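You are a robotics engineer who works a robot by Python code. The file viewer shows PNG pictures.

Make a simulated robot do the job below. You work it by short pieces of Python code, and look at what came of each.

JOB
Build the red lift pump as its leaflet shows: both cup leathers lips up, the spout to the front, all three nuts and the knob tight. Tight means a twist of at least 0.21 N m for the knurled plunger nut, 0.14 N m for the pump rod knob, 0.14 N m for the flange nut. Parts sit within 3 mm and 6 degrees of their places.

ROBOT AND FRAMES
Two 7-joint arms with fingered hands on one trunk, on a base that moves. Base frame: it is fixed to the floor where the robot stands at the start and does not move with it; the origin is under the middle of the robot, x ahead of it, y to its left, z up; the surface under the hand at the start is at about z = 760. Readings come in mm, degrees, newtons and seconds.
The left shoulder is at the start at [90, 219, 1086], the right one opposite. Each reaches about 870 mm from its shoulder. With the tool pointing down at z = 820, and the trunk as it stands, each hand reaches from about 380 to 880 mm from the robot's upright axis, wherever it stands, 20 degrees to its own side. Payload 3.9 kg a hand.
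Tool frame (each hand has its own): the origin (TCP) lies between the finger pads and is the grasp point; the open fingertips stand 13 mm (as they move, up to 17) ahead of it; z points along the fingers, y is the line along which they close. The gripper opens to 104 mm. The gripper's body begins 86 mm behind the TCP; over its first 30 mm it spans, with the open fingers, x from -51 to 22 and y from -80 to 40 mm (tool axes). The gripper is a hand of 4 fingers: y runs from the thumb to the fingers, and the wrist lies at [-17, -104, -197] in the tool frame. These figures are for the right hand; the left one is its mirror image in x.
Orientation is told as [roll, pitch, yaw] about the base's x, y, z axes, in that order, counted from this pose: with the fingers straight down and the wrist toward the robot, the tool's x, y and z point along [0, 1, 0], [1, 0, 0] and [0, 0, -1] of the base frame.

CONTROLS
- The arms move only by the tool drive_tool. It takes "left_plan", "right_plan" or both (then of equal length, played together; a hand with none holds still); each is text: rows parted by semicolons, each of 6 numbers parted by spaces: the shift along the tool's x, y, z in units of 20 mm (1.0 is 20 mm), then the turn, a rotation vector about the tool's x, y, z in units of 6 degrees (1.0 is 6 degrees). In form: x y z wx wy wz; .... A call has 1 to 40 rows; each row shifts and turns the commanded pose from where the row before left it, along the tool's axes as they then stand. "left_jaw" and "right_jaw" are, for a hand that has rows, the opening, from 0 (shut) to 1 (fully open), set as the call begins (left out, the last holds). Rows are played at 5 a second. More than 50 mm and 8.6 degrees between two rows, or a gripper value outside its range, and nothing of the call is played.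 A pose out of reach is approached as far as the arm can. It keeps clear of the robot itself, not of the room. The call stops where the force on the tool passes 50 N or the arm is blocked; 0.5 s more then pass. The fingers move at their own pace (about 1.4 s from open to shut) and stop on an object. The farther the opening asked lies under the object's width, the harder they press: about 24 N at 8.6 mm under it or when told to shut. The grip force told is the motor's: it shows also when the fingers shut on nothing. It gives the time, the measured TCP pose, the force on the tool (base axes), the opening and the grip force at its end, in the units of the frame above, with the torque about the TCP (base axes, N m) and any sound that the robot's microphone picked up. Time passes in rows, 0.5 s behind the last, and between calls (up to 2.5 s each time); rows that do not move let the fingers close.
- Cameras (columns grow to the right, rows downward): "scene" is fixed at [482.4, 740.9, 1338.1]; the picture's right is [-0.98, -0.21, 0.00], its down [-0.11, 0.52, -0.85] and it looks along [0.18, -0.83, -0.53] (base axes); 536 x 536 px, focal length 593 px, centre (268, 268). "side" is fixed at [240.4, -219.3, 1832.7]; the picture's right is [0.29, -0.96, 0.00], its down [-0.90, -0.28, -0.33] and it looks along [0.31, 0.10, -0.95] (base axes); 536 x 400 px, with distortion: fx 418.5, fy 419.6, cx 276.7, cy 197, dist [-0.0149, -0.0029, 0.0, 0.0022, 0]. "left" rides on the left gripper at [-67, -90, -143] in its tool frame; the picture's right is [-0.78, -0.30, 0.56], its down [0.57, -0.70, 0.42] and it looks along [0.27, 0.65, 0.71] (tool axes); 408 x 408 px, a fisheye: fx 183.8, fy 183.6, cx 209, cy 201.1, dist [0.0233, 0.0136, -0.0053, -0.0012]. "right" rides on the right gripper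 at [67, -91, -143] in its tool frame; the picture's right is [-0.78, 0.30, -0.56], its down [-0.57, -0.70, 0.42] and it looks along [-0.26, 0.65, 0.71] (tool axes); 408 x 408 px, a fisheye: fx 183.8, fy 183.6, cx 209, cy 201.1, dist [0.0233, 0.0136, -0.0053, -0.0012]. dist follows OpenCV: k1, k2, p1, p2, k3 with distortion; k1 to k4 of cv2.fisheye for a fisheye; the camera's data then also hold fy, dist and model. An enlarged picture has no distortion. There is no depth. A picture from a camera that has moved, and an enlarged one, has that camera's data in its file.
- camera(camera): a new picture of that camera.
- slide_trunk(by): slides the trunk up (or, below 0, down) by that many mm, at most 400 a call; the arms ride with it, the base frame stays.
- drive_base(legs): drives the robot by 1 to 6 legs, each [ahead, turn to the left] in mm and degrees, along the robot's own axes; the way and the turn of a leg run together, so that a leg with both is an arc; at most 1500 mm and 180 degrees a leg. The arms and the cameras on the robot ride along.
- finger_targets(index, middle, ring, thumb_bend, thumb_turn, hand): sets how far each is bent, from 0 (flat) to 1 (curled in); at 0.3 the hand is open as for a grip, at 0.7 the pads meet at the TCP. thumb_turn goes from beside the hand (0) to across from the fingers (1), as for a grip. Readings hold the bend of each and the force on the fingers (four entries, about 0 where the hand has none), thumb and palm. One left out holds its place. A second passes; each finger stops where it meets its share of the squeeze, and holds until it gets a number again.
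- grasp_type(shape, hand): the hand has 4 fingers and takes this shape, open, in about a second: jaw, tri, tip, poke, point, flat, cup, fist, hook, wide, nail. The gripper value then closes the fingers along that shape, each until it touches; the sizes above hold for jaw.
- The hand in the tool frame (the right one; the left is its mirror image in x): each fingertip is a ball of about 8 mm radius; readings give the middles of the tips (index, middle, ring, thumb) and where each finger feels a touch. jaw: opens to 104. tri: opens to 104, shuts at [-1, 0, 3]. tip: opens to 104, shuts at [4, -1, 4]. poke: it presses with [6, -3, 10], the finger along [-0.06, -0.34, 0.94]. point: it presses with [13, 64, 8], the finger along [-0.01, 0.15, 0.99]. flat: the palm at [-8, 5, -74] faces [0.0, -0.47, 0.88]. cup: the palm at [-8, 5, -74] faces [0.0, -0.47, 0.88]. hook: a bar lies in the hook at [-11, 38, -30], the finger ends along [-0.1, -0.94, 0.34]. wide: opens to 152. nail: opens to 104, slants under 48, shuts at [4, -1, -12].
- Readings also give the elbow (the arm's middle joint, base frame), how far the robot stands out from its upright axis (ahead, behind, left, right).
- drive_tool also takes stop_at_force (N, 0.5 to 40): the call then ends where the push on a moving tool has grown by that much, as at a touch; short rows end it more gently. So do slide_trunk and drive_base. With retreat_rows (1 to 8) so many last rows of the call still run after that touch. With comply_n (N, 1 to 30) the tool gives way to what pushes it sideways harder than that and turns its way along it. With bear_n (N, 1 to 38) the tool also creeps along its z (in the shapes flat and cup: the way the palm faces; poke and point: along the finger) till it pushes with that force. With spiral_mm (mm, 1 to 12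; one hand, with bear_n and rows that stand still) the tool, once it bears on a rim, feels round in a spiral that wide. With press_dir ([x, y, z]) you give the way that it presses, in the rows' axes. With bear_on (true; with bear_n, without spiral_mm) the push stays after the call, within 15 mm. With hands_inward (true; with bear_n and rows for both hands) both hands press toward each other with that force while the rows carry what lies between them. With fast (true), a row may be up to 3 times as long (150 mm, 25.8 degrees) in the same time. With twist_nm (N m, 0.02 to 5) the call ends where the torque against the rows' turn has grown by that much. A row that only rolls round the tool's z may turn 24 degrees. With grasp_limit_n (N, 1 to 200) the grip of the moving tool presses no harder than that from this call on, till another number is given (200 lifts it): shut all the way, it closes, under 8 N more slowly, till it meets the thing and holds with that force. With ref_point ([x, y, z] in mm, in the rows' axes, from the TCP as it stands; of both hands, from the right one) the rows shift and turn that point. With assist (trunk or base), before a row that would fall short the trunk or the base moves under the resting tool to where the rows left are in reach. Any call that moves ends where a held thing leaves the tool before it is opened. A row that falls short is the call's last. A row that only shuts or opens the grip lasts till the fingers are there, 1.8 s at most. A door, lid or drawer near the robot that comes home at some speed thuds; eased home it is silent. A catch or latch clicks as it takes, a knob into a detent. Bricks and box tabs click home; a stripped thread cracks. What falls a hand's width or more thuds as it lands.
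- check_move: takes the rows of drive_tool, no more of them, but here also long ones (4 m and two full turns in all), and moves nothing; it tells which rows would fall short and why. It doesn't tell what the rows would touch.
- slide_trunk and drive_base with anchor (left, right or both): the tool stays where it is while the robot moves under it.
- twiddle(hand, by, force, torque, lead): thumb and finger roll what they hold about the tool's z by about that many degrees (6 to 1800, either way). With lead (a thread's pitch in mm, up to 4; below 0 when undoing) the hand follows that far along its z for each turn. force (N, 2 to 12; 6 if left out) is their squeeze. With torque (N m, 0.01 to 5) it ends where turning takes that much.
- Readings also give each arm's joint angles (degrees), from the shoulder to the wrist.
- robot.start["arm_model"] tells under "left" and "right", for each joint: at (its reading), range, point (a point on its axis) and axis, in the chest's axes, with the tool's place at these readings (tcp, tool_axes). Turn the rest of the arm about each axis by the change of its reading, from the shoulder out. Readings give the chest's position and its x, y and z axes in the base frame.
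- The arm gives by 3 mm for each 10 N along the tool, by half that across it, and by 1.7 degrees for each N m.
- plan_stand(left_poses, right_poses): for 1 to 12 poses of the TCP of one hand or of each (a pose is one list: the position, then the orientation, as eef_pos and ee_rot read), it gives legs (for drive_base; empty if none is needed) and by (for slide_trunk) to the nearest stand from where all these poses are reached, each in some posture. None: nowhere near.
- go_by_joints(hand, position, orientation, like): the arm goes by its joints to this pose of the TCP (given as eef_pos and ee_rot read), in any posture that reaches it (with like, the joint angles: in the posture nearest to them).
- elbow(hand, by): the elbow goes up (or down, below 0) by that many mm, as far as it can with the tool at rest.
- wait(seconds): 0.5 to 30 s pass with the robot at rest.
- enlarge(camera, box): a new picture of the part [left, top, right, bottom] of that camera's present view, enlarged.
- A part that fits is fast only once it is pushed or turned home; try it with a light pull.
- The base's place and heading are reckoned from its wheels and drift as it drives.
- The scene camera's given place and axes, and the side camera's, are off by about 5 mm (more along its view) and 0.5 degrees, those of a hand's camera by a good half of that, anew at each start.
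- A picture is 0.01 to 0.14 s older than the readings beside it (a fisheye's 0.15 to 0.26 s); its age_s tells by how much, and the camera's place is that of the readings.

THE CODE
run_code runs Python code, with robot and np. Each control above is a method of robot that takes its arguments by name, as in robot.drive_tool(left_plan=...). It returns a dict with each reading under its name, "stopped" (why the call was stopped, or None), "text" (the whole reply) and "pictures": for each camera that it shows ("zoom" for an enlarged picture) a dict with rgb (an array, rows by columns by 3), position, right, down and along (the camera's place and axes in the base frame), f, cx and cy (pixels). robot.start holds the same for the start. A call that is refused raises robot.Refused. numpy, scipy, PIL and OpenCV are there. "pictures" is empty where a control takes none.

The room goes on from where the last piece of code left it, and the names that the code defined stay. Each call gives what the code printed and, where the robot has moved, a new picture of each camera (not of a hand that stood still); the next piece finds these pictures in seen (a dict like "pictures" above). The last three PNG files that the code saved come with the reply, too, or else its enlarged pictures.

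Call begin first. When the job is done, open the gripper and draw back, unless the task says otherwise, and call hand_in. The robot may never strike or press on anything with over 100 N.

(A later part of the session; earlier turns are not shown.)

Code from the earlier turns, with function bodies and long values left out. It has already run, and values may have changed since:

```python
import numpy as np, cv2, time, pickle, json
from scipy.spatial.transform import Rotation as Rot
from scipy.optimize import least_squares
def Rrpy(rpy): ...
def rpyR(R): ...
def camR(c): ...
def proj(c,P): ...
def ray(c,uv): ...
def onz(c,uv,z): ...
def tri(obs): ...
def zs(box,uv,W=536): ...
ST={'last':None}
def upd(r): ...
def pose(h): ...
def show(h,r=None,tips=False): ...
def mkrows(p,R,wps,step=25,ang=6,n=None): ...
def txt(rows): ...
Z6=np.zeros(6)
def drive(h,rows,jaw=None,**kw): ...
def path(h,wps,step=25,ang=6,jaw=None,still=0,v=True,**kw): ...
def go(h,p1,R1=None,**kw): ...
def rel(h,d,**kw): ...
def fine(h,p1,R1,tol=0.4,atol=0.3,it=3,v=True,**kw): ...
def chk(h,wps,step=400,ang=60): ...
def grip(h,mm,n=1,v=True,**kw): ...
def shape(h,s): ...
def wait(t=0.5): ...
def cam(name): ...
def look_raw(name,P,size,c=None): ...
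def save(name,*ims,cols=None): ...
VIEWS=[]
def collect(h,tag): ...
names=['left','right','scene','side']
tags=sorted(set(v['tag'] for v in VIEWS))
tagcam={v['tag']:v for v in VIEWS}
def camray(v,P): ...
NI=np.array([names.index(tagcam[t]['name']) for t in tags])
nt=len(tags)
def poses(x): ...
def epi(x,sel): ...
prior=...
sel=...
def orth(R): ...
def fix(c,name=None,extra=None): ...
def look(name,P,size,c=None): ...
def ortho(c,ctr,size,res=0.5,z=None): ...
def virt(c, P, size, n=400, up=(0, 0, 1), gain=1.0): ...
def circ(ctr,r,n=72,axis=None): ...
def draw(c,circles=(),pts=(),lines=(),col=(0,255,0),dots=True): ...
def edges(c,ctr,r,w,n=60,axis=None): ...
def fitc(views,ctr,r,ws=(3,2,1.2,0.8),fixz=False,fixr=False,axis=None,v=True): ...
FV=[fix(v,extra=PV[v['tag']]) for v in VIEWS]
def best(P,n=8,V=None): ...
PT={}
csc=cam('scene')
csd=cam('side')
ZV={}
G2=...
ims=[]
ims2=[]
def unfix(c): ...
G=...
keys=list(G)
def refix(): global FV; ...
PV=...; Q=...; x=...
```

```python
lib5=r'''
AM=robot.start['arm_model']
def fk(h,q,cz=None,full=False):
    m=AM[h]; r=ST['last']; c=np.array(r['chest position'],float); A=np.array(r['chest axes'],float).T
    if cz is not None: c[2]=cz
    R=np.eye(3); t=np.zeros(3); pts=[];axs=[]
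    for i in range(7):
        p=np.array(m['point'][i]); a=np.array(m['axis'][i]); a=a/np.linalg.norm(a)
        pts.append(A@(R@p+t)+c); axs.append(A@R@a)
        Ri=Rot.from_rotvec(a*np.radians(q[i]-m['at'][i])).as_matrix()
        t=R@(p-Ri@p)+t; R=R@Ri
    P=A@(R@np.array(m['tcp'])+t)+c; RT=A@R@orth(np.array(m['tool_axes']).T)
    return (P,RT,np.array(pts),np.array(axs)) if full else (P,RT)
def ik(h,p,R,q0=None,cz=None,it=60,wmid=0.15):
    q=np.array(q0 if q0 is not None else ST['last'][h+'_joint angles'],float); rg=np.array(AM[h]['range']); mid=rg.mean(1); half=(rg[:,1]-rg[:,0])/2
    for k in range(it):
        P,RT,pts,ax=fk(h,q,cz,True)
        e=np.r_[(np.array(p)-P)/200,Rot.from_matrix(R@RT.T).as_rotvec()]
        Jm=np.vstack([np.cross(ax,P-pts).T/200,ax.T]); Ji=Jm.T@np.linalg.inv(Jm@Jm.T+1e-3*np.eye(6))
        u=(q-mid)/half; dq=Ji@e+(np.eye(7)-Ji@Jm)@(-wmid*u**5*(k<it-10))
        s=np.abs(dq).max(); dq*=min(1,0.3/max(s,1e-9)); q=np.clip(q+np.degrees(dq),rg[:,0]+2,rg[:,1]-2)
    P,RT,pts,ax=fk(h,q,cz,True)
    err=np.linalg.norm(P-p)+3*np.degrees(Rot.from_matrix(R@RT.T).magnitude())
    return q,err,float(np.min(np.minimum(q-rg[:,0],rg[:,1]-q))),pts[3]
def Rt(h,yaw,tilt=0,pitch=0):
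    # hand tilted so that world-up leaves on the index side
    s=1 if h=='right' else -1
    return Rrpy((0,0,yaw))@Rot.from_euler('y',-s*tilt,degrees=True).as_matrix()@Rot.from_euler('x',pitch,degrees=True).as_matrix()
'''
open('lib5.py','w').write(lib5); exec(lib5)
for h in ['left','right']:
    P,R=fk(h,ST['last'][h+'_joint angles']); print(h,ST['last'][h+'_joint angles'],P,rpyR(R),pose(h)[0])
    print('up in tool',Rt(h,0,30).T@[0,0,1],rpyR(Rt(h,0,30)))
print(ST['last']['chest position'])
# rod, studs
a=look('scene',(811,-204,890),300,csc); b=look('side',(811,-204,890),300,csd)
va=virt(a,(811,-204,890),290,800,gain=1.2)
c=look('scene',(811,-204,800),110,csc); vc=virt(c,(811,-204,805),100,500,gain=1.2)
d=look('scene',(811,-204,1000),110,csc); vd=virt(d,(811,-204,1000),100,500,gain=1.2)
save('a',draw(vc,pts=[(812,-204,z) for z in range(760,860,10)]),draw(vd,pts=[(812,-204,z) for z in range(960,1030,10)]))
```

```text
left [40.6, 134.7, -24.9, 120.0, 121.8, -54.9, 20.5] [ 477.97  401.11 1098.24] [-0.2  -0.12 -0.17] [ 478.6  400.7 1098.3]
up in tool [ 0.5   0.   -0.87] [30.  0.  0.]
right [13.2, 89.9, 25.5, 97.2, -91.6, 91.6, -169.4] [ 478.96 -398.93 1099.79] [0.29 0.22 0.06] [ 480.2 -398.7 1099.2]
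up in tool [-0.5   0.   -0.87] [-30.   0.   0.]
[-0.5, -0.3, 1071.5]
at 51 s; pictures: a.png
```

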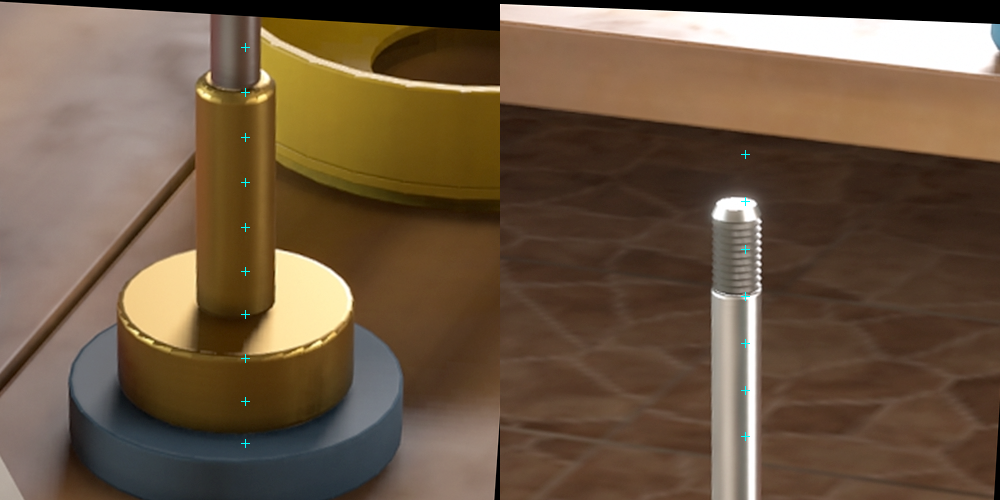

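```python
lib5=lib5.replace("Rot.from_euler('y',-s*tilt","Rot.from_euler('y',s*tilt"); open('lib5.py','w').write(lib5); exec(lib5)
print(Rt('left',0,30).T@[0,0,1],Rt('right',0,30).T@[0,0,1])
V=best((580,153,792),6)+ZV['seat']
for z0 in (792.5,): q=fitc(V,(580,153,z0),19.3,ws=(1,.7))
shape('left','tri'); grip('left',36,v=False)
R=Rrpy((0,0,0))
go('left',(578,152,900),R,step=35)
for i in range(3):
    go('left',(578,152,880),R,step=15,still=1)
wait(1); show('left',tips=True)
c=cam('left'); z=look('left',(580,153,805),110,c)
s=look('scene',(580,153,860),240)
save('a',draw(virt(z,(580,153,800),90,500),[(q[:3],q[3])]),virt(s,(580,153,860),220,500))
```

```text
[-0.5   0.   -0.87] [ 0.5   0.   -0.87]
fit [579.78 152.84 791.47  19.77] n 405 med 0.22
left t=56.1 p=[577.9, 153.2, 899.9] rpy=[0.0, 0.3, 0.4] F=[0.0, -0.2, -0.3] T=[0.02, -0.04, 0.02] w=36.3 g=0.1 ff=[0.0, 0.0, 0.0, 0.1, 0.1, 0.1] stop=None
left t=57.1 p=[577.6, 150.3, 880.1] rpy=[0.1, -0.3, 0.0] F=[-0.4, 0.1, 0.0] T=[-0.02, 0.0, 0.03] w=36.3 g=0.1 ff=[0.0, 0.0, 0.0, 0.1, 0.1, 0.1] stop=None
left t=57.6 p=[578.3, 153.5, 879.8] rpy=[0.0, 0.1, -0.2] F=[0.2, -0.4, 0.3] T=[0.02, -0.02, -0.01] w=36.3 g=0.1 ff=[0.0, 0.0, 0.1, 0.0, 0.0, 0.1] stop=None
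left t=58.3 p=[578.4, 152.3, 880.7] rpy=[0.1, 0.1, -0.2] F=[1.4, 0.6, 0.5] T=[0.0, -0.03, -0.04] w=36.3 g=0.0 ff=[0.2, 0.0, 0.0, 0.1, 0.1, 0.0] stop=None
left t=59.3 p=[578.4, 152.3, 880.5] rpy=[0.0, 0.1, -0.1] F=[0.7, 0.2, -0.7] T=[-0.01, 0.02, -0.04] w=36.3 g=0.0 ff=[0.0, 0.0, 0.1, 0.0, 0.1, 0.0] stop=None
   tips=[[-9.6, 25.4, 4.2], [11.6, 26.1, 3.9], [29.7, -7.6, -53.2], [-0.3, -27.4, 3.3]] bend=[0.57, 0.56, 0.95, 0.56, 1.0]
at 59 s; pictures: scene, left, side, a.png
```

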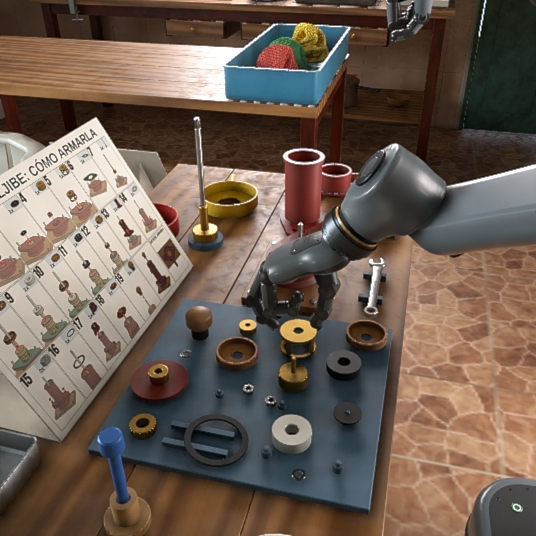

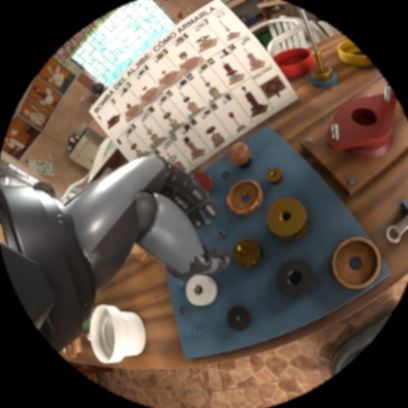

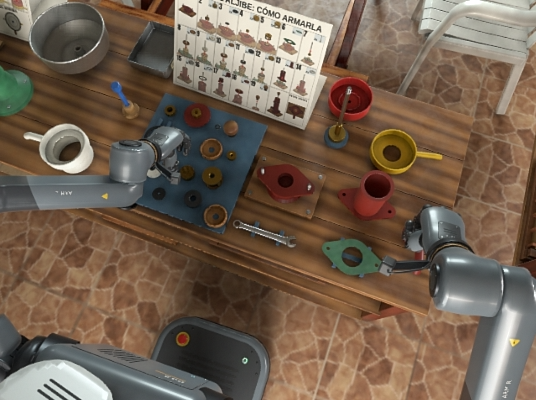

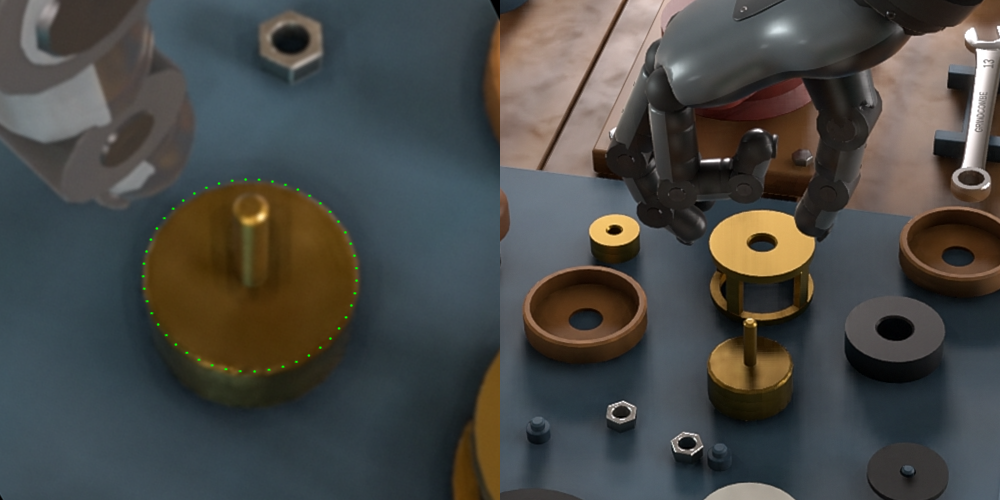

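```python
def fine(h,p1,R1,tol=0.45,atol=0.3,it=5,v=True,g=0.7,**kw):
    p1=np.array(p1,float)
    for i in range(it):
        p,R=pose(h); w=Rot.from_matrix(R.T@R1).as_rotvec()
        if np.linalg.norm(p-p1)<tol and np.degrees(np.linalg.norm(w))<atol: break
        r=drive(h,[np.r_[R.T@(p1-p)/20,np.degrees(w)/6]*g,Z6],**kw)
        if r['stopped']: break
    if v: show(h)
def tipsw(h):
    p,R=pose(h); return p+np.array(ST['last'][h+'_fingertips'])@R.T
grip('left',24,v=False)
R=Rrpy((0,0,0))
go('left',(577.8,151.9,830),R,step=15,still=1); fine('left',(577.8,151.9,830),R)
go('left',(577.8,151.9,811),R,step=8,still=1,stop_at_force=4); fine('left',(577.8,151.9,811),R)
s0=look('scene',(580,153,810),110); z0=look('left',(580,153,805),110)
grip('left',0,n=4,grasp_limit_n=12)
s1=look('scene',(580,153,810),110); z1_=look('left',(580,153,805),110)
save('a',*[virt(c,(580,153,805),90,400,gain=1.3) for c in (s0,z0,s1,z1_)],cols=2)
```

```text
left t=61.1 p=[576.8, 152.8, 868.2] rpy=[0.0, 0.1, -0.2] F=[-0.5, -0.1, 0.2] T=[-0.01, -0.05, -0.01] w=22.2 g=0.0 ff=[0.1, 0.1, 0.0, 0.1, 0.0, 0.0] stop=None
left t=64.1 p=[573.8, 156.7, 858.0] rpy=[-0.4, -0.4, -0.3] F=[-0.2, 0.1, 0.3] T=[-0.02, 0.02, 0.0] w=21.9 g=0.0 ff=[0.0, 0.0, 0.0, 0.0, 0.0, 0.0] stop=None
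left t=64.6 p=[573.7, 156.6, 857.0] rpy=[-0.2, -0.3, -0.2] F=[-0.6, 0.2, 0.5] T=[0.01, 0.03, 0.04] w=21.9 g=0.1 ff=[0.0, 0.0, 0.0, 0.1, 0.1, 0.1] stop=None
left t=67.1 p=[570.1, 158.5, 846.4] rpy=[-0.8, -0.6, -0.2] F=[-0.5, 0.4, -0.7] T=[-0.02, -0.01, -0.01] w=21.9 g=0.2 ff=[0.0, 0.0, 0.1, 0.1, 0.0, 0.0] stop=None
left t=69.0 p=[570.1, 158.6, 846.4] rpy=[-0.8, -0.6, -0.2] F=[-0.3, 0.1, 0.4] T=[0.0, -0.02, -0.02] w=0.0 g=12.2 ff=[0.1, 0.0, 0.0, 0.0, 0.0, 0.0] stop=None
   tips=[[-6.7, 1.0, 4.0], [10.8, 0.7, 3.8], [30.3, -7.0, -60.0], [0.7, -7.0, 2.2]] bend=[0.7, 0.72, 0.99, 0.7, 1.0]
at 71 s; pictures: scene, left, side, a.png
```

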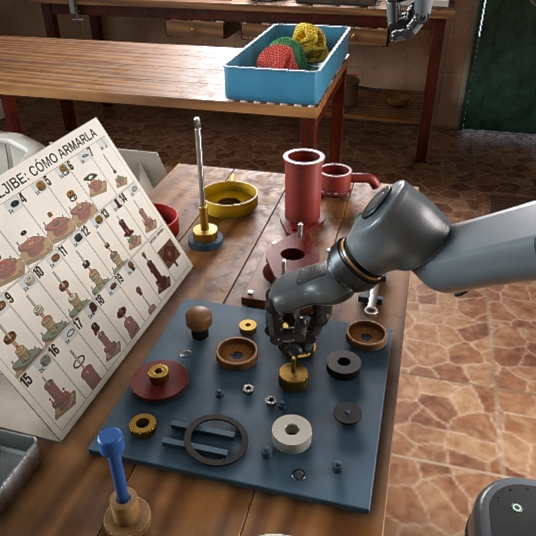

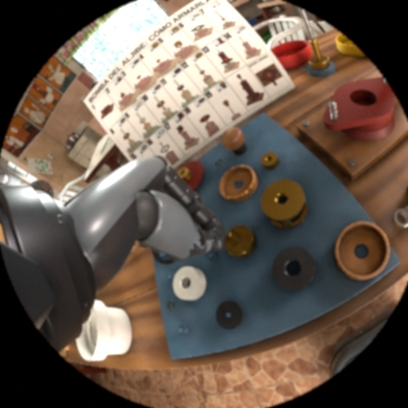

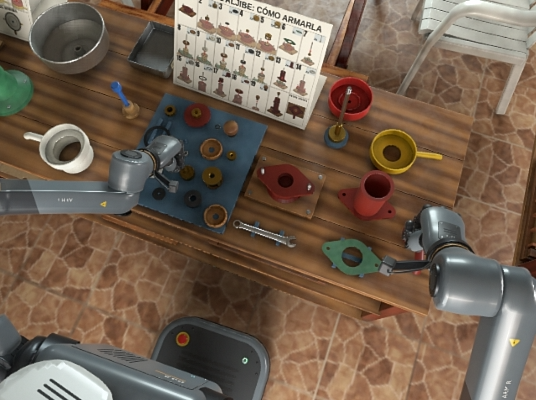

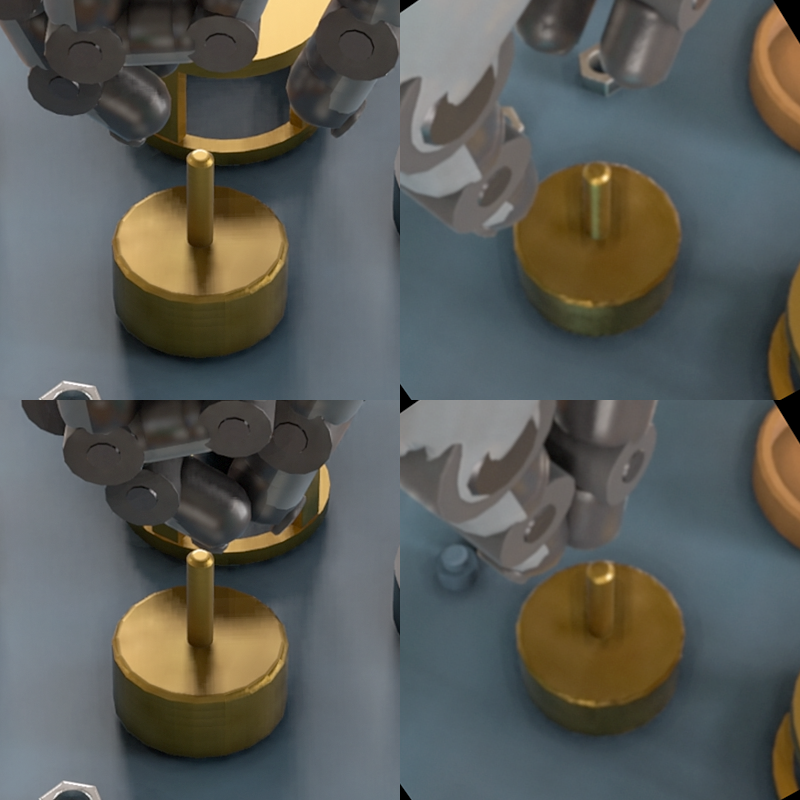

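```python
r=wait(0.5); print(r['left_joint angles'],r['left_elbow'],r['chest position'])
print(chk('left',[((577.8,151.9,811),Rrpy((0,0,0)))]))
print(ik('left',(577.8,151.9,811),Rrpy((0,0,0))))
```

```text
[-67.6, 146.4, 54.5, 118.7, 54.3, -41.8, 92.9] [245.2, 400.4, 1208.9] [-1.2, 0.1, 1072.4]
left hand would fall short: row 1 (row 1: joint 1, 2 at its end (1 is at the shoulder); short by 36.0 mm and 1.0 degrees; another posture of the arm reaches the last pose; with assist the robot looks for a place from which the rows are in reach)
left fingertips at the last pose, as now bent (base frame): [[579.0, 146.0, 807.0], [580.0, 164.0, 808.0], [570.0, 183.0, 868.0], [569.0, 154.0, 807.0]]
(array([-64.  , 145.  ,  48.1 , 115.33,  49.4 , -37.47, 101.08]), np.float64(96.67573135215534), 2.0, array([ 233.83,  405.11, 1211.5 ]))
at 74 s; pictures: scene, side
```

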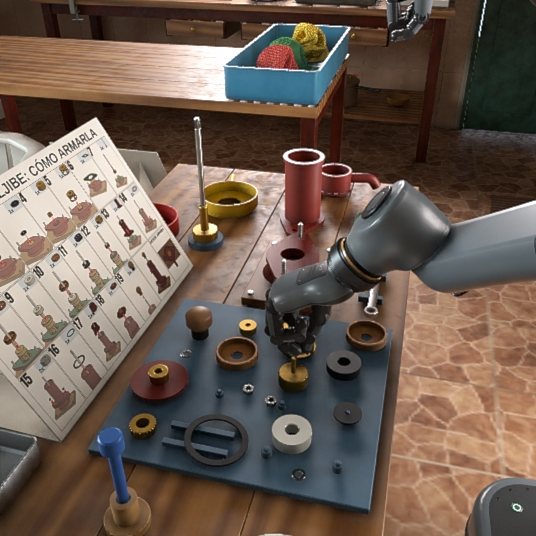

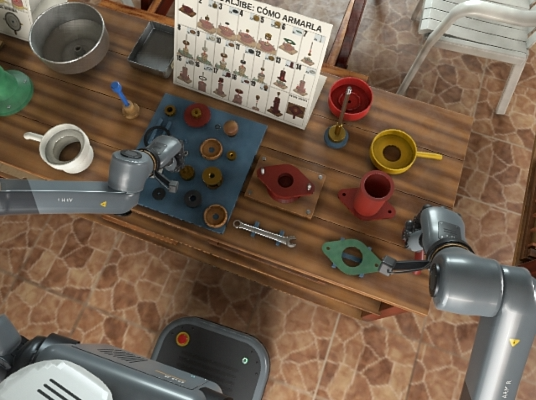

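```python
rng=np.random.default_rng(0)
QN=np.array([40,40,-20,90,60,-70,30.])
def ikbest(h,p,R,cz=None,n=5,seeds=None):
    out=[]
    for s in (seeds or [QN,[20,30,0,90,0,-40,0],[30,40,0,80,-90,70,-90],[40,40,-30,80,90,-70,0],[40,40,0,80,-60,60,100]]):
        q,e,m,el=ik(h,p,R,s,cz,it=50)
        if e<2: out.append((m,q,el))
    return sorted(out,key=lambda a:-a[0])
t0=time.time()
K=[('left',(580,153,811),0,0),('left',(500,204,790),0,0),('left',(742,126,778),0,0),('left',(628,-111,830),0,0),('left',(490,38,785),0,30),('left',(628,-111,1110),0,30),('left',(628,-111,870),0,30),
('right',(494,-330,785),0,0),('right',(813,-204,1000),0,0),('right',(628,-111,1075),0,0),('right',(628,-175,830),0,0),('right',(628,-111,1200),0,70)]
for h,p,yaw,tl in K:
    print(h,p,yaw,tl)
    for cz in (1071,1221,1371):
        o=ikbest(h,p,Rt(h,yaw,tl),cz,seeds=[QN,[40,40,-30,80,90,-70,0]])
        print('   ',cz,[(round(m),q.round().tolist(),el.round().tolist()) for m,q,el in o[:1]])
print(time.time()-t0)
```

```text
left (580, 153, 811) 0 0
    1071 [(25, [35.0, 52.0, -44.0, 119.0, 31.0, -80.0, 60.0], [242.0, 420.0, 936.0])]
    1221 [(42, [20.0, 37.0, -44.0, 102.0, 11.0, -66.0, 54.0], [193.0, 373.0, 1003.0])]
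    1371 [(47, [17.0, 24.0, -47.0, 73.0, -1.0, -44.0, 57.0], [180.0, 316.0, 1118.0])]
left (500, 204, 790) 0 0
    1071 [(10, [13.0, 58.0, -32.0, 134.0, 25.0, -79.0, 57.0], [148.0, 458.0, 917.0])]
    1221 [(29, [2.0, 44.0, -38.0, 115.0, 6.0, -62.0, 53.0], [104.0, 410.0, 1001.0])]
    1371 [(52, [1.0, 29.0, -40.0, 85.0, -7.0, -41.0, 54.0], [97.0, 348.0, 1110.0])]
left (742, 126, 778) 0 0
    1071 [(51, [57.0, 33.0, -54.0, 72.0, 37.0, -64.0, 50.0], [333.0, 317.0, 962.0])]
    1221 [(42, [50.0, 19.0, -55.0, 48.0, 27.0, -45.0, 48.0], [318.0, 258.0, 1059.0])]
    1371 []
left (628, -111, 830) 0 0
    1071 [(33, [71.0, 17.0, -68.0, 82.0, 35.0, -82.0, 78.0], [364.0, 216.0, 994.0])]
    1221 [(29, [54.0, 6.0, -68.0, 65.0, 17.0, -69.0, 75.0], [318.0, 186.0, 1059.0])]
    1371 []
left (490, 38, 785) 0 30
    1071 [(14, [9.0, 35.0, -37.0, 130.0, 19.0, -68.0, 66.0], [142.0, 373.0, 832.0])]
    1221 [(34, [-0.0, 27.0, -40.0, 110.0, 10.0, -46.0, 58.0], [91.0, 337.0, 954.0])]
    1371 [(38, [1.0, 15.0, -40.0, 79.0, 8.0, -24.0, 50.0], [95.0, 281.0, 1087.0])]
left (628, -111, 1110) 0 30
    1071 [(38, [87.0, 35.0, -51.0, 93.0, 63.0, -77.0, 84.0], [372.0, 278.0, 1114.0])]
    1221 [(43, [66.0, 29.0, -51.0, 99.0, 43.0, -72.0, 84.0], [357.0, 284.0, 1146.0])]
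    1371 [(43, [47.0, 20.0, -52.0, 92.0, 25.0, -62.0, 78.0], [308.0, 267.0, 1199.0])]
left (628, -111, 870) 0 30
    1071 [(47, [54.0, 24.0, -51.0, 96.0, 32.0, -67.0, 81.0], [330.0, 276.0, 932.0])]
    1221 [(38, [39.0, 15.0, -53.0, 82.0, 18.0, -52.0, 75.0], [278.0, 249.0, 1013.0])]
    1371 [(25, [36.0, 2.0, -54.0, 51.0, 9.0, -28.0, 74.0], [254.0, 192.0, 1144.0])]
right (494, -330, 785) 0 0
    1071 [(14, [-8.0, 66.0, -8.0, 130.0, 38.0, -65.0, 42.0], [69.0, -487.0, 950.0])]
    1221 [(31, [-8.0, 52.0, -22.0, 113.0, 20.0, -50.0, 39.0], [58.0, -445.0, 1034.0])]
    1371 [(61, [-3.0, 38.0, -31.0, 83.0, 9.0, -31.0, 39.0], [79.0, -389.0, 1133.0])]
right (813, -204, 1000) 0 0
    1071 [(41, [85.0, 34.0, -52.0, 43.0, 60.0, -71.0, 25.0], [374.0, -276.0, 1103.0])]
    1221 [(45, [70.0, 31.0, -51.0, 47.0, 51.0, -60.0, 29.0], [364.0, -287.0, 1173.0])]
    1371 []
right (628, -111, 1075) 0 0
    1071 [(30, [90.0, 62.0, -62.0, 105.0, 73.0, -85.0, 63.0], [313.0, -388.0, 1160.0])]
    1221 [(33, [66.0, 57.0, -57.0, 111.0, 52.0, -81.0, 67.0], [313.0, -401.0, 1204.0])]
    1371 [(40, [45.0, 45.0, -54.0, 104.0, 29.0, -74.0, 64.0], [284.0, -381.0, 1240.0])]
right (628, -175, 830) 0 0
    1071 [(34, [41.0, 52.0, -43.0, 110.0, 36.0, -77.0, 55.0], [262.0, -414.0, 953.0])]
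    1221 [(49, [27.0, 38.0, -42.0, 95.0, 18.0, -64.0, 50.0], [224.0, -371.0, 1021.0])]
    1371 [(48, [25.0, 25.0, -47.0, 67.0, 7.0, -42.0, 52.0], [217.0, -316.0, 1136.0])]
right (628, -111, 1200) 0 70
    1071 [(39, [52.0, 46.0, -3.0, 105.0, 80.0, -69.0, 73.0], [304.0, -390.0, 990.0])]
    1221 [(32, [32.0, 38.0, -3.0, 112.0, 74.0, -61.0, 62.0], [247.0, -382.0, 1048.0])]
    1371 [(37, [18.0, 31.0, -6.0, 107.0, 74.0, -52.0, 44.0], [193.0, -360.0, 1145.0])]
4.897951364517212
at 74 s; pictures: none, as the robot has not moved
```

```python
def margin(h):
    q=np.array(ST['last'][h+'_joint angles']); rg=np.array(AM[h]['range']); m=np.minimum(q-rg[:,0],rg[:,1]-q); return f"j{m.argmin()+1}:{m.min():.0f}"
KNOWN=('clock','left_','right_','trunk travel','robot x','stands out','chest ','left joints allow','right joints allow')
def extra(r):
    return [l for l in r.get('text','').split('\n') if l and not l.startswith(KNOWN)]
def show(h,r=None,tips=False):
    r=r or ST['last']
    s=f"{h[0]} t={r.get('clock')} p={r[h+'_eef_pos']} rpy={r[h+'_ee_rot']} F={r[h+'_contact_force']} T={r[h+'_torque']} w={r[h+'_gripper_width']} g={r[h+'_finger_force']} ff={r[h+'_finger forces']} {margin(h)}"
    if r.get('stopped'): s+=f" STOP={r['stopped']}"
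    if tips: s+=f"\n   tips={r[h+'_fingertips']} bend={r[h+'_bend']}"
    print(s)
def upd(r):
    ST['last'].update({k:v for k,v in r.items() if k not in('pictures',)})
    e=extra(r)
    if e: print('  >>',' | '.join(e))
    return r
def gj(h,p,R,like=None):
    q=like if like is not None else ikbest(h,p,R,seeds=[QN,[40,40,-30,80,90,-70,0]])[0][1]
    r=upd(robot.go_by_joints(hand=h,position=[float(a) for a in p],orientation=[float(a) for a in rpyR(R)],like=[float(a) for a in q]))
    show(h); print('   q',r[h+'_joint angles'],'elbow',r[h+'_elbow']); return r
upd(robot.slide_trunk(by=150)); show('left'); show('right')
grip('left',24,v=False)
gj('left',(560,200,1000),Rrpy((0,0,0)))
gj('right',(500,-380,1200),Rrpy((0,0,0)))
```

```text
l t=78.2 p=[570.8, 158.5, 996.5] rpy=[-0.8, -0.5, -0.2] F=[0.0, 0.0, 0.8] T=[-0.01, -0.02, 0.03] w=0.0 g=11.5 ff=[0.0, 0.0, 0.0, 0.0, 0.0, 0.0] j1:-0
r t=78.2 p=[481.0, -399.2, 1249.7] rpy=[0.4, 0.3, 0.0] F=[0.6, 0.2, -0.6] T=[0.0, 0.01, 0.0] w=0.1 g=0.1 ff=[0.1, 0.1, 0.0, 0.1, 0.1, 0.1] j7:3
l t=83.2 p=[560.7, 200.2, 999.2] rpy=[-0.1, 0.1, 0.1] F=[0.9, 0.3, -0.4] T=[-0.03, 0.02, -0.01] w=23.5 g=0.0 ff=[0.0, 0.0, 0.0, 0.0, 0.0, 0.0] j4:18
   q [31.0, 62.1, -35.4, 126.3, 39.1, -80.2, 58.3] elbow [212.7, 455.9, 1116.5]
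r t=88.9 p=[499.8, -380.1, 1198.1] rpy=[0.2, 0.0, -0.1] F=[0.8, 0.0, 0.2] T=[0.04, 0.0, 0.0] w=0.1 g=0.0 ff=[0.0, 0.0, 0.0, 0.0, 0.1, 0.0] j4:21
   q [-2.2, 93.9, 28.2, 122.6, 86.9, -78.9, 34.7] elbow [95.6, -508.3, 1251.3]
at 89 s; pictures: scene, right, left, side
```

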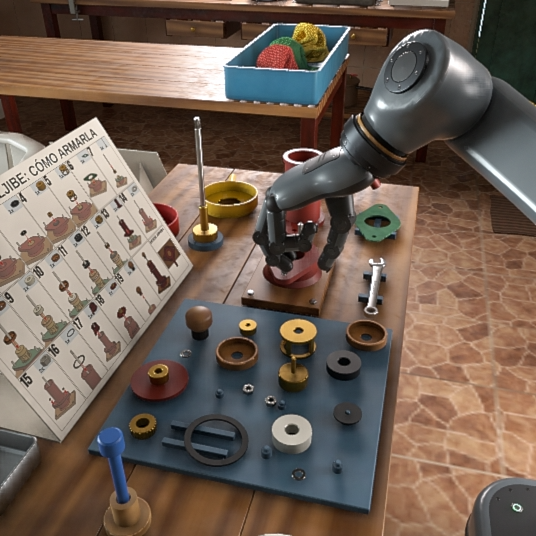

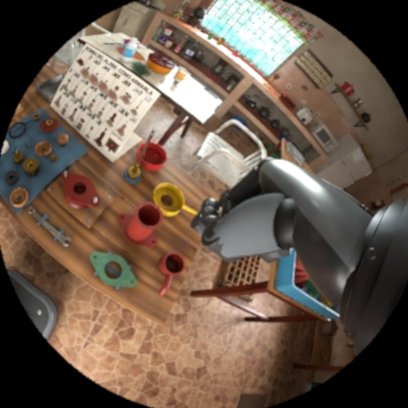

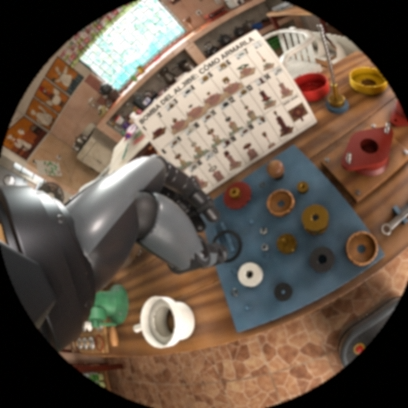

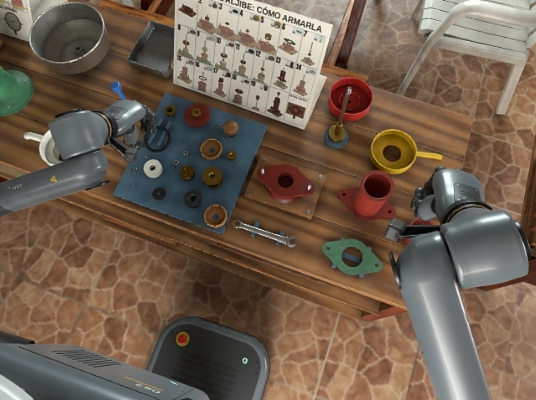

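```python
def near(h,p,tol=1.5):
    e=np.linalg.norm(pose(h)[0]-np.array(p))
    assert e<tol, f'pose not reached: {e:.1f}'
gj('right',(520,-330,1020),Rrpy((0,0,0)),like=ik('right',(520,-330,1020),Rrpy((0,0,0)),[25,45,-35,110,30,-70,50],wmid=0)[0])
R=Rrpy((0,0,0))
path('left',[((577.8,151.9,900),R),((577.8,151.9,840),R)],step=20,still=1); fine('left',(577.8,151.9,840),R); near('left',(577.8,151.9,840))
go('left',(577.8,151.9,811),R,step=8,still=1,stop_at_force=4); fine('left',(577.8,151.9,811),R); near('left',(577.8,151.9,811))
s0=look('scene',(580,153,810),110); z0=look('left',(580,153,805),110)
grip('left',0,n=4,grasp_limit_n=12)
s1=look('scene',(580,153,810),110); z1_=look('left',(580,153,805),110)
save('a',*[virt(c,(580,153,805),90,400,gain=1.3) for c in (s0,z0,s1,z1_)],cols=2)
```

```text
r t=90.4 p=[520.1, -329.5, 1019.3] rpy=[-0.1, -0.1, 0.1] F=[0.3, -0.9, -0.6] T=[0.02, -0.01, 0.01] w=0.1 g=0.0 ff=[0.0, 0.0, 0.1, 0.0, 0.0, 0.0] j4:14
   q [2.8, 70.2, -2.8, 130.2, 50.8, -74.1, 40.9] elbow [108.1, -492.8, 1124.1]
l t=92.9 p=[577.5, 151.3, 839.6] rpy=[0.1, -0.2, 0.0] F=[0.6, 0.0, 0.1] T=[-0.02, 0.01, -0.01] w=23.5 g=0.1 ff=[0.0, 0.0, 0.0, 0.0, 0.0, 0.1] j4:36
l t=95.7 p=[578.6, 151.1, 840.1] rpy=[0.0, -0.2, 0.0] F=[0.3, 0.2, 0.1] T=[0.03, 0.0, 0.02] w=23.5 g=0.1 ff=[0.1, 0.1, 0.0, 0.0, 0.0, 0.1] j4:36
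l t=97.3 p=[577.3, 152.7, 810.2] rpy=[0.1, 0.3, 0.0] F=[0.6, -0.7, -0.1] T=[0.01, 0.04, 0.0] w=23.5 g=0.1 ff=[0.0, 0.0, 0.1, 0.0, 0.0, 0.0] j4:40
l t=99.8 p=[577.8, 152.3, 812.9] rpy=[0.0, 0.3, 0.0] F=[-0.8, -0.2, 0.9] T=[-0.01, 0.0, -0.01] w=23.5 g=0.1 ff=[0.0, 0.1, 0.0, 0.0, 0.0, 0.0] j4:40
Traceback (most recent call last):
  File "code22", line 8, in <module>
    go('left',(577.8,151.9,811),R,step=8,still=1,stop_at_force=4); fine('left',(577.8,151.9,811),R); near('left',(577.8,151.9,811))
                                                                                                     ~~~~^^^^^^^^^^^^^^^^^^^^^^^^^^
  File "code22", line 4, in near
    assert e<tol, f'pose not reached: {e:.1f}'
           ^^^^^
AssertionError: pose not reached: 1.9
at 100 s; pictures: scene, right, left, side
```

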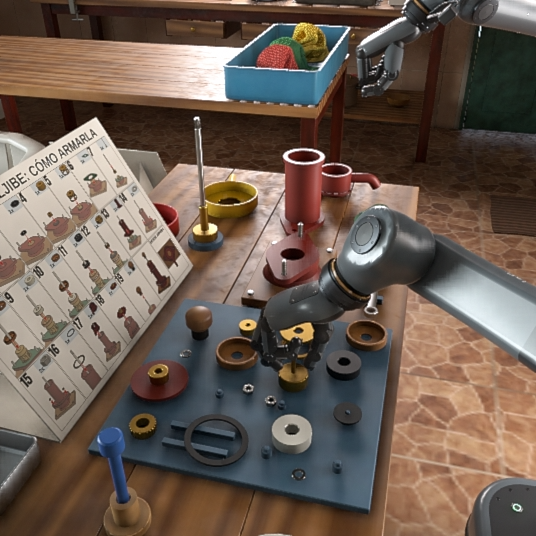

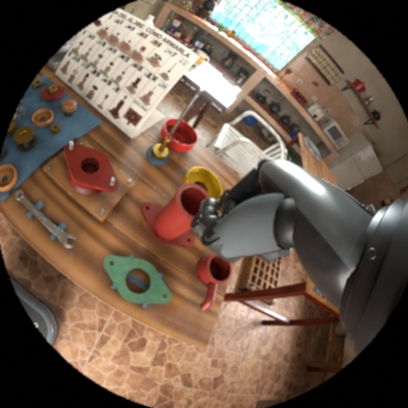

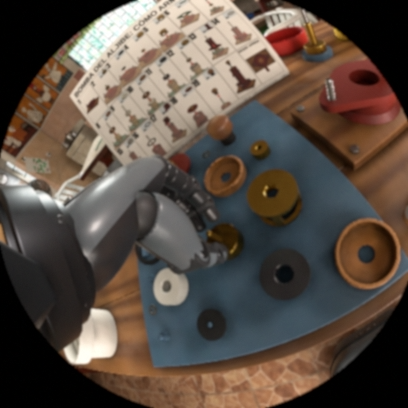

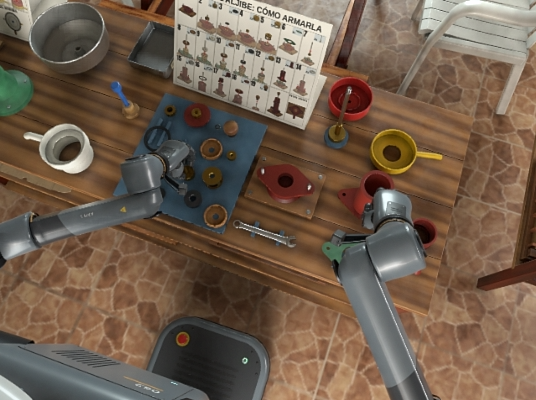

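```python
def P_(h='left'): 
    r=ST['last']; print(r['clock'],r[h+'_eef_pos'],r[h+'_ee_rot'],r[h+'_joint angles'],r['chest position'])
for i in range(2): wait(0.5); P_()
print('still rows')
for i in range(3): drive('left',[Z6]); P_()
print('down .5')
for i in range(4): drive('left',[np.r_[0,0,0.025,0,0,0]]); P_()
print('wait')
for i in range(2): wait(1); P_()
print('x +.5')
for i in range(3): drive('left',[np.r_[-0.025,0,0,0,0,0]]); P_()
for i in range(3): drive('left',[np.r_[0.025,0,0,0,0,0]]); P_()
```

```text
100.3 [577.8, 152.5, 812.9] [0.0, 0.3, 0.0] [26.5, 45.1, -53.4, 103.9, 15.3, -63.4, 63.6] [-0.2, 0.7, 1221.7]
100.8 [577.8, 152.5, 812.8] [0.0, 0.3, 0.0] [26.5, 45.1, -53.4, 103.9, 15.3, -63.4, 63.6] [-0.2, 0.7, 1221.7]
still rows
101.1 [577.8, 152.5, 812.8] [0.0, 0.3, 0.0] [26.5, 45.1, -53.4, 103.9, 15.3, -63.4, 63.6] [-0.2, 0.7, 1221.7]
101.4 [577.8, 152.5, 812.8] [0.0, 0.3, 0.0] [26.5, 45.1, -53.4, 103.9, 15.3, -63.4, 63.6] [-0.2, 0.7, 1221.7]
101.7 [577.8, 152.5, 812.8] [0.0, 0.3, 0.0] [26.5, 45.1, -53.4, 103.9, 15.3, -63.4, 63.6] [-0.2, 0.7, 1221.7]
down .5
102.0 [577.8, 152.5, 812.8] [0.0, 0.3, 0.0] [26.5, 45.1, -53.4, 103.9, 15.3, -63.4, 63.6] [-0.2, 0.7, 1221.7]
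102.6 [578.6, 153.8, 811.8] [0.0, 0.3, 0.0] [26.5, 45.1, -53.4, 103.7, 15.4, -63.3, 63.5] [-0.2, 0.7, 1221.7]
103.1 [578.1, 154.0, 810.4] [0.0, 0.3, -0.1] [26.5, 45.0, -53.4, 103.6, 15.3, -63.2, 63.5] [-0.2, 0.7, 1221.7]
103.4 [578.0, 153.9, 810.4] [0.1, 0.3, -0.1] [26.5, 45.0, -53.4, 103.6, 15.3, -63.2, 63.5] [-0.2, 0.7, 1221.7]
wait
104.4 [578.1, 153.9, 810.4] [0.1, 0.3, -0.1] [26.5, 45.0, -53.4, 103.6, 15.3, -63.2, 63.5] [-0.2, 0.7, 1221.7]
105.4 [578.1, 153.9, 810.4] [0.1, 0.3, -0.1] [26.5, 45.0, -53.4, 103.6, 15.3, -63.2, 63.5] [-0.2, 0.7, 1221.7]
x +.5
105.7 [578.1, 153.9, 810.4] [0.1, 0.3, -0.1] [26.5, 45.0, -53.4, 103.6, 15.3, -63.2, 63.5] [-0.2, 0.7, 1221.7]
106.2 [578.8, 151.6, 809.9] [0.1, 0.3, -0.1] [26.6, 44.8, -53.5, 103.4, 15.2, -63.3, 63.5] [-0.2, 0.7, 1221.7]
106.5 [578.8, 151.6, 810.0] [0.1, 0.3, -0.1] [26.6, 44.8, -53.5, 103.4, 15.2, -63.3, 63.5] [-0.2, 0.7, 1221.7]
106.8 [578.8, 151.6, 810.0] [0.1, 0.3, -0.1] [26.6, 44.8, -53.5, 103.4, 15.2, -63.3, 63.5] [-0.2, 0.7, 1221.7]
107.1 [578.8, 151.6, 810.0] [0.1, 0.3, -0.1] [26.6, 44.8, -53.5, 103.4, 15.2, -63.3, 63.5] [-0.2, 0.7, 1221.7]
107.5 [579.1, 151.7, 810.6] [0.1, 0.3, -0.1] [26.5, 45.0, -53.4, 103.5, 15.3, -63.2, 63.5] [-0.2, 0.7, 1221.7]
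at 108 s; pictures: scene, side
```

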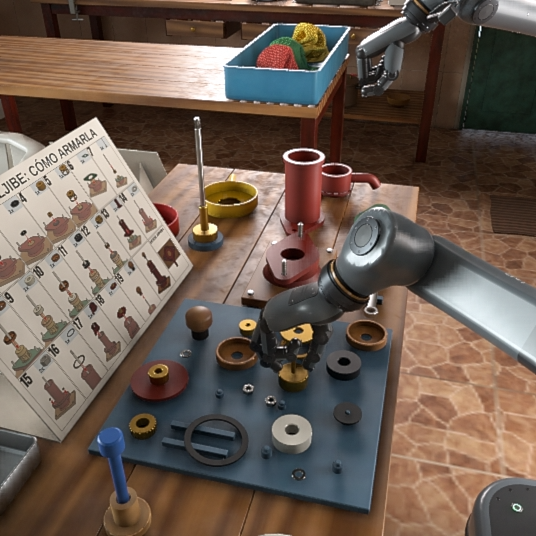

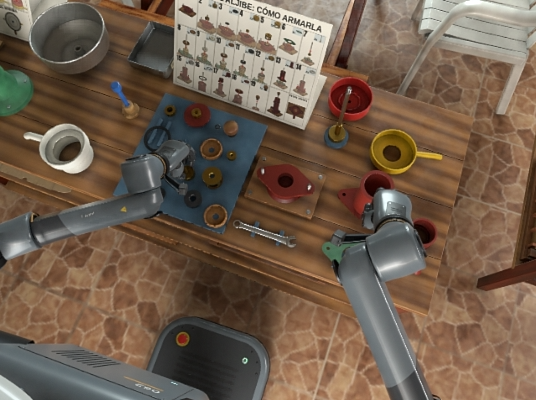

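```python
for t in tags:
    v=tagcam[t]
    if 'tool' in v:
        p,R=v['tool']; print(t,R.T@(v['position']-p),np.degrees(Rot.from_matrix(R.T@orth(camR(v)).T).as_rotvec()))
for i in range(6):
    drive('left',[np.r_[0,0,-0.1,0,0,0],np.r_[0,0,0.1,0,0,0],Z6]); wait(0.5); c=cam('left'); r=ST['last']
    print(r['left_eef_pos'],r['left_ee_rot'],c['position'],np.degrees(Rot.from_matrix(orth(camR(c)).T).as_rotvec()),fk('left',r['left_joint angles'])[0],r['chest position'])
```

```text
l0 [ -66.8  -90.9 -142.7] [ -35.92  -47.04 -139.84]
l1 [ -66.8  -90.6 -141.1] [ -35.92  -47.04 -139.85]
l2 [ -67.38  -91.05 -142.27] [ -36.17  -46.87 -139.8 ]
l3 [ -64.83  -92.92 -143.91] [ -36.03  -46.95 -139.84]
l4 [ -66.23  -89.26 -143.41] [ -35.99  -46.79 -139.76]
l5 [ -66.87  -91.67 -142.42] [ -36.06  -46.97 -139.97]
l6 [ -66.06  -90.67 -141.66] [ -36.15  -47.13 -139.75]
r0 [  65.75  -91.3  -144.91] [-35.92  47.   139.85]
r1 [  66.75  -89.6  -142.62] [-35.94  46.97 139.98]
r2 [  65.79  -90.59 -143.58] [-35.87  46.87 139.92]
r3 [  65.38  -89.8  -143.89] [-36.    47.03 139.75]
r4 [  67.76  -90.7  -142.56] [-36.05  47.07 139.8 ]
r5 [  66.99  -90.36 -144.16] [-35.99  46.94 139.78]
r6 [  67.8   -90.33 -142.58] [-35.9   47.14 139.8 ]
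[579.1, 151.5, 810.9] [0.1, 0.3, -0.1] [489.2  87.6 954.1] [-67.52 118.05  -7.06] [578.07 152.84 810.53] [-0.2, 0.7, 1221.7]
[578.7, 151.6, 811.1] [0.1, 0.3, -0.1] [488.7  87.7 954.3] [-67.52 118.04  -7.06] [578.   154.15 810.9 ] [-0.2, 0.7, 1221.7]
[578.4, 153.7, 809.5] [0.1, 0.3, -0.1] [487.9  85.9 954.3] [-67.46 118.11  -7.03] [577.58 155.11 810.13] [-0.2, 0.7, 1221.7]
[578.4, 153.4, 809.9] [0.1, 0.3, -0.1] [488.   85.7 953.9] [-67.46 118.11  -7.03] [577.76 154.49 809.78] [-0.2, 0.7, 1221.7]
[578.4, 153.1, 810.2] [0.1, 0.3, -0.1] [488.1  85.4 954.1] [-67.46 118.11  -7.03] [577.47 153.82 809.67] [-0.2, 0.7, 1221.7]
[578.0, 152.4, 810.5] [0.1, 0.3, -0.1] [489.3  87.2 953.7] [-67.53 118.16  -7.17] [577.15 153.46 810.03] [-0.2, 0.7, 1221.7]
at 115 s; pictures: scene, side
```

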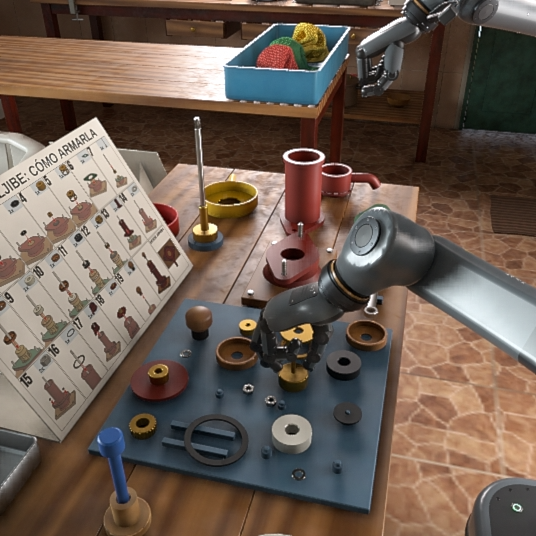

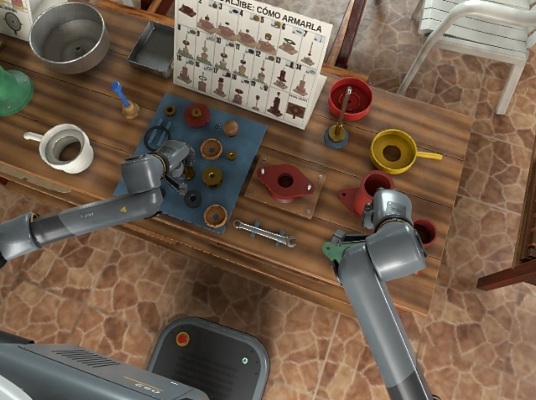

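```python
lib6=r'''
EST={}
def mpose(h):
    r=ST['last']; return np.array(r[h+'_eef_pos'],float), Rrpy(r[h+'_ee_rot'])
def reset(h):
    p,R=mpose(h); EST[h]=[p,R,0.45]
def pose(h):
    if h not in EST: reset(h)
    return EST[h][0].copy(),EST[h][1].copy()
def filt(h,rows,r,kw):
    if h not in EST or r.get('stopped') or any(k in kw for k in('bear_n','comply_n','assist')): reset(h); return
    p,R,v=EST[h]; p0=p.copy(); rp=np.array(kw.get('ref_point',(0,0,0)),float); L=0
    for w in rows:
        c=p+R@rp+R@(w[:3]*20); R=R@Rot.from_rotvec(np.radians(w[3:]*6)).as_matrix(); p=c-R@rp
        L+=np.linalg.norm(w[:3])*20+np.linalg.norm(w[3:])*6*3
    pm,Rm=mpose(h)
    if np.linalg.norm(pm-p)>4: reset(h); return
    if L>0.3:
        v=v+0.01+min(L/300,1)*0.3; k=v/(v+0.45); p=p+k*(pm-p); v=v*(1-k)
        R=R@Rot.from_rotvec(0.5*Rot.from_matrix(R.T@Rm).as_rotvec()).as_matrix()
    EST[h]=[p,R,v]
def drive(h,rows,jaw=None,**kw):
    a={h+'_plan':txt(rows)}
    if jaw is not None: a[h+'_jaw']=float(jaw)
    a.update(kw)
    r=upd(robot.drive_tool(**a)); filt(h,rows,r,kw); return r
def path(h,wps,step=25,ang=6,jaw=None,still=1,v=True,**kw):
    p,R=pose(h); rows=mkrows(p,R,wps,step,ang)+[Z6]*still
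    while rows:
        r=drive(h,rows[:40],jaw,**kw); rows=rows[40:]
        if r['stopped']: break
    if v: show(h,r)
    return r
def gj(h,p,R,like=None):
    q=like if like is not None else ikbest(h,p,R,seeds=[QN,[40,40,-30,80,90,-70,0]])[0][1]
    r=upd(robot.go_by_joints(hand=h,position=[float(a) for a in p],orientation=[float(a) for a in rpyR(R)],like=[float(a) for a in q]))
    reset(h); EST[h][0]=(EST[h][0]+np.array(p))/2
    show(h); print('   q',r[h+'_joint angles'],'elbow',r[h+'_elbow']); return r
def near(h,p,tol=2.5):
    e=np.linalg.norm(mpose(h)[0]-np.array(p))
    assert e<tol, f'pose not reached: {e:.1f}'
def mf(h):
    r=ST['last']; return r.get(h+'_mean force')
def pics(name,P,size=90,cams=('scene','side','left','right'),n=400,circles=(),pts=(),gain=1.3,cols=None,lines=()):
    global LV
    LV={}; ims=[]
    for c in cams:
        z=look(c,P,size*1.3)
        if z is None: continue
        LV[c]=z; LV['v'+c]=virt(z,P,size,n,gain=gain,up=(1,0,0) if c=='side' else (0,0,1)); ims.append(draw(LV['v'+c],circles,pts,lines))
    save(name,*ims,cols=cols)
    return LV
'''
open('lib6.py','w').write(lib6); exec(lib6)
reset('left'); EST['left'][0]=np.array([578.5,153.0,810.4]); EST['left'][2]=.15
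go('left',(577.8,151.9,811),Rrpy((0,0,0)))
grip('left',0,n=4,grasp_limit_n=12)
pics('a',(580,153,805),cams=('scene','left'))
```

```text
l t=115.5 p=[577.8, 151.9, 810.6] rpy=[-0.4, -0.3, 0.0] F=[-0.3, 0.5, -0.8] T=[0.02, 0.01, 0.04] w=23.5 g=0.0 ff=[0.0, 0.0, 0.0, 0.0, 0.1, 0.0] j4:40
l t=117.6 p=[578.3, 151.3, 811.3] rpy=[-0.4, -0.2, 0.0] F=[-0.4, 0.9, -0.1] T=[0.01, 0.02, 0.01] w=0.0 g=9.1 ff=[0.0, 0.0, 0.1, 0.1, 0.1, 0.1] j4:40
   tips=[[-6.8, 5.6, 3.4], [11.5, 2.1, 1.8], [30.6, -7.0, -60.9], [-0.1, -0.2, 1.7]] bend=[0.71, 0.72, 0.99, 0.72, 1.0]
at 118 s; pictures: scene, left, side, a.png
```

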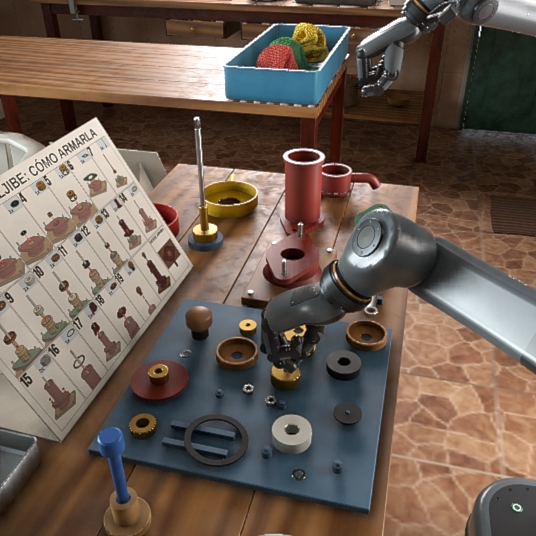

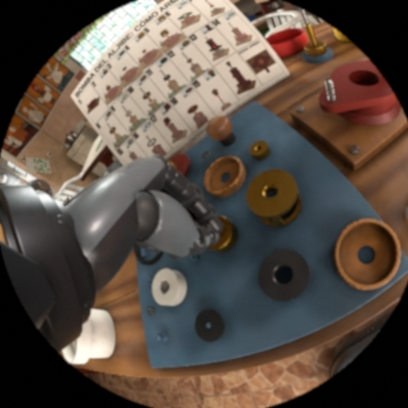

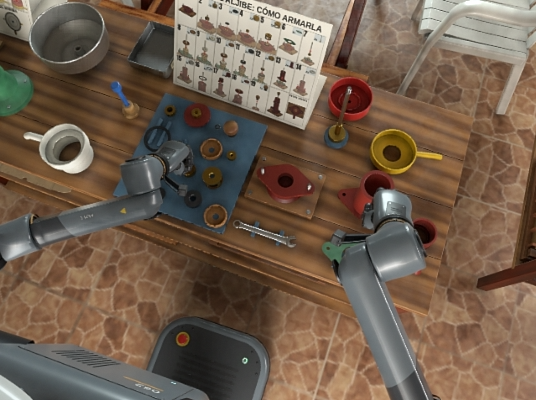

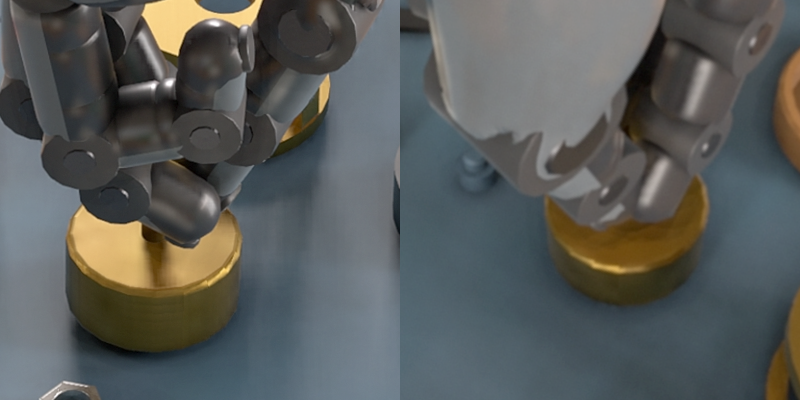

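```python
grip('left',30,n=3)
rel('left',(0,0,50),step=10)
shape('left','tip'); grip('left',26,n=2)
L=pics('a',(590,153,795),cams=('scene','left','right'))
q=fitc([L['scene'],L['left']],(590.5,153,791.5),19.8,fixz=True,ws=(3,2,1,.7))
save('a',*[draw(L['v'+c],[(q[:3],q[3])],pts=[(q[0],q[1],819)]) for c in('scene','left')])
```

```text
l t=119.2 p=[578.3, 151.2, 811.6] rpy=[-0.4, -0.2, 0.0] F=[-0.9, -0.5, -0.5] T=[-0.02, -0.04, -0.02] w=31.5 g=0.0 ff=[0.0, 0.1, 0.1, 0.0, 0.0, 0.0] j4:40
   tips=[[-9.0, 23.0, 4.4], [12.1, 23.2, 4.0], [29.8, -6.7, -54.2], [0.9, -23.6, 3.3]] bend=[0.58, 0.59, 0.95, 0.57, 1.0]
l t=120.6 p=[578.2, 152.4, 862.2] rpy=[-0.4, -0.2, 0.0] F=[0.1, 0.1, -0.3] T=[0.0, 0.03, 0.0] w=31.4 g=0.1 ff=[0.0, 0.1, 0.0, 0.0, 0.0, 0.0] j4:34
l t=123.9 p=[578.3, 152.0, 861.9] rpy=[-0.4, -0.2, 0.0] F=[0.4, 0.2, 0.0] T=[0.01, -0.02, 0.01] w=27.4 g=0.0 ff=[0.0, 0.0, 0.0, 0.0, 0.1, 0.0] j4:34
   tips=[[-8.2, 20.5, 3.4], [10.5, -3.2, -46.0], [29.7, -7.9, -53.6], [-0.5, -22.6, 3.3]] bend=[0.61, 0.93, 0.95, 0.59, 1.0]
fit [589.59 154.66 791.5   21.  ] n 56 med 0.28
at 124 s; pictures: scene, left, side, a.png
```

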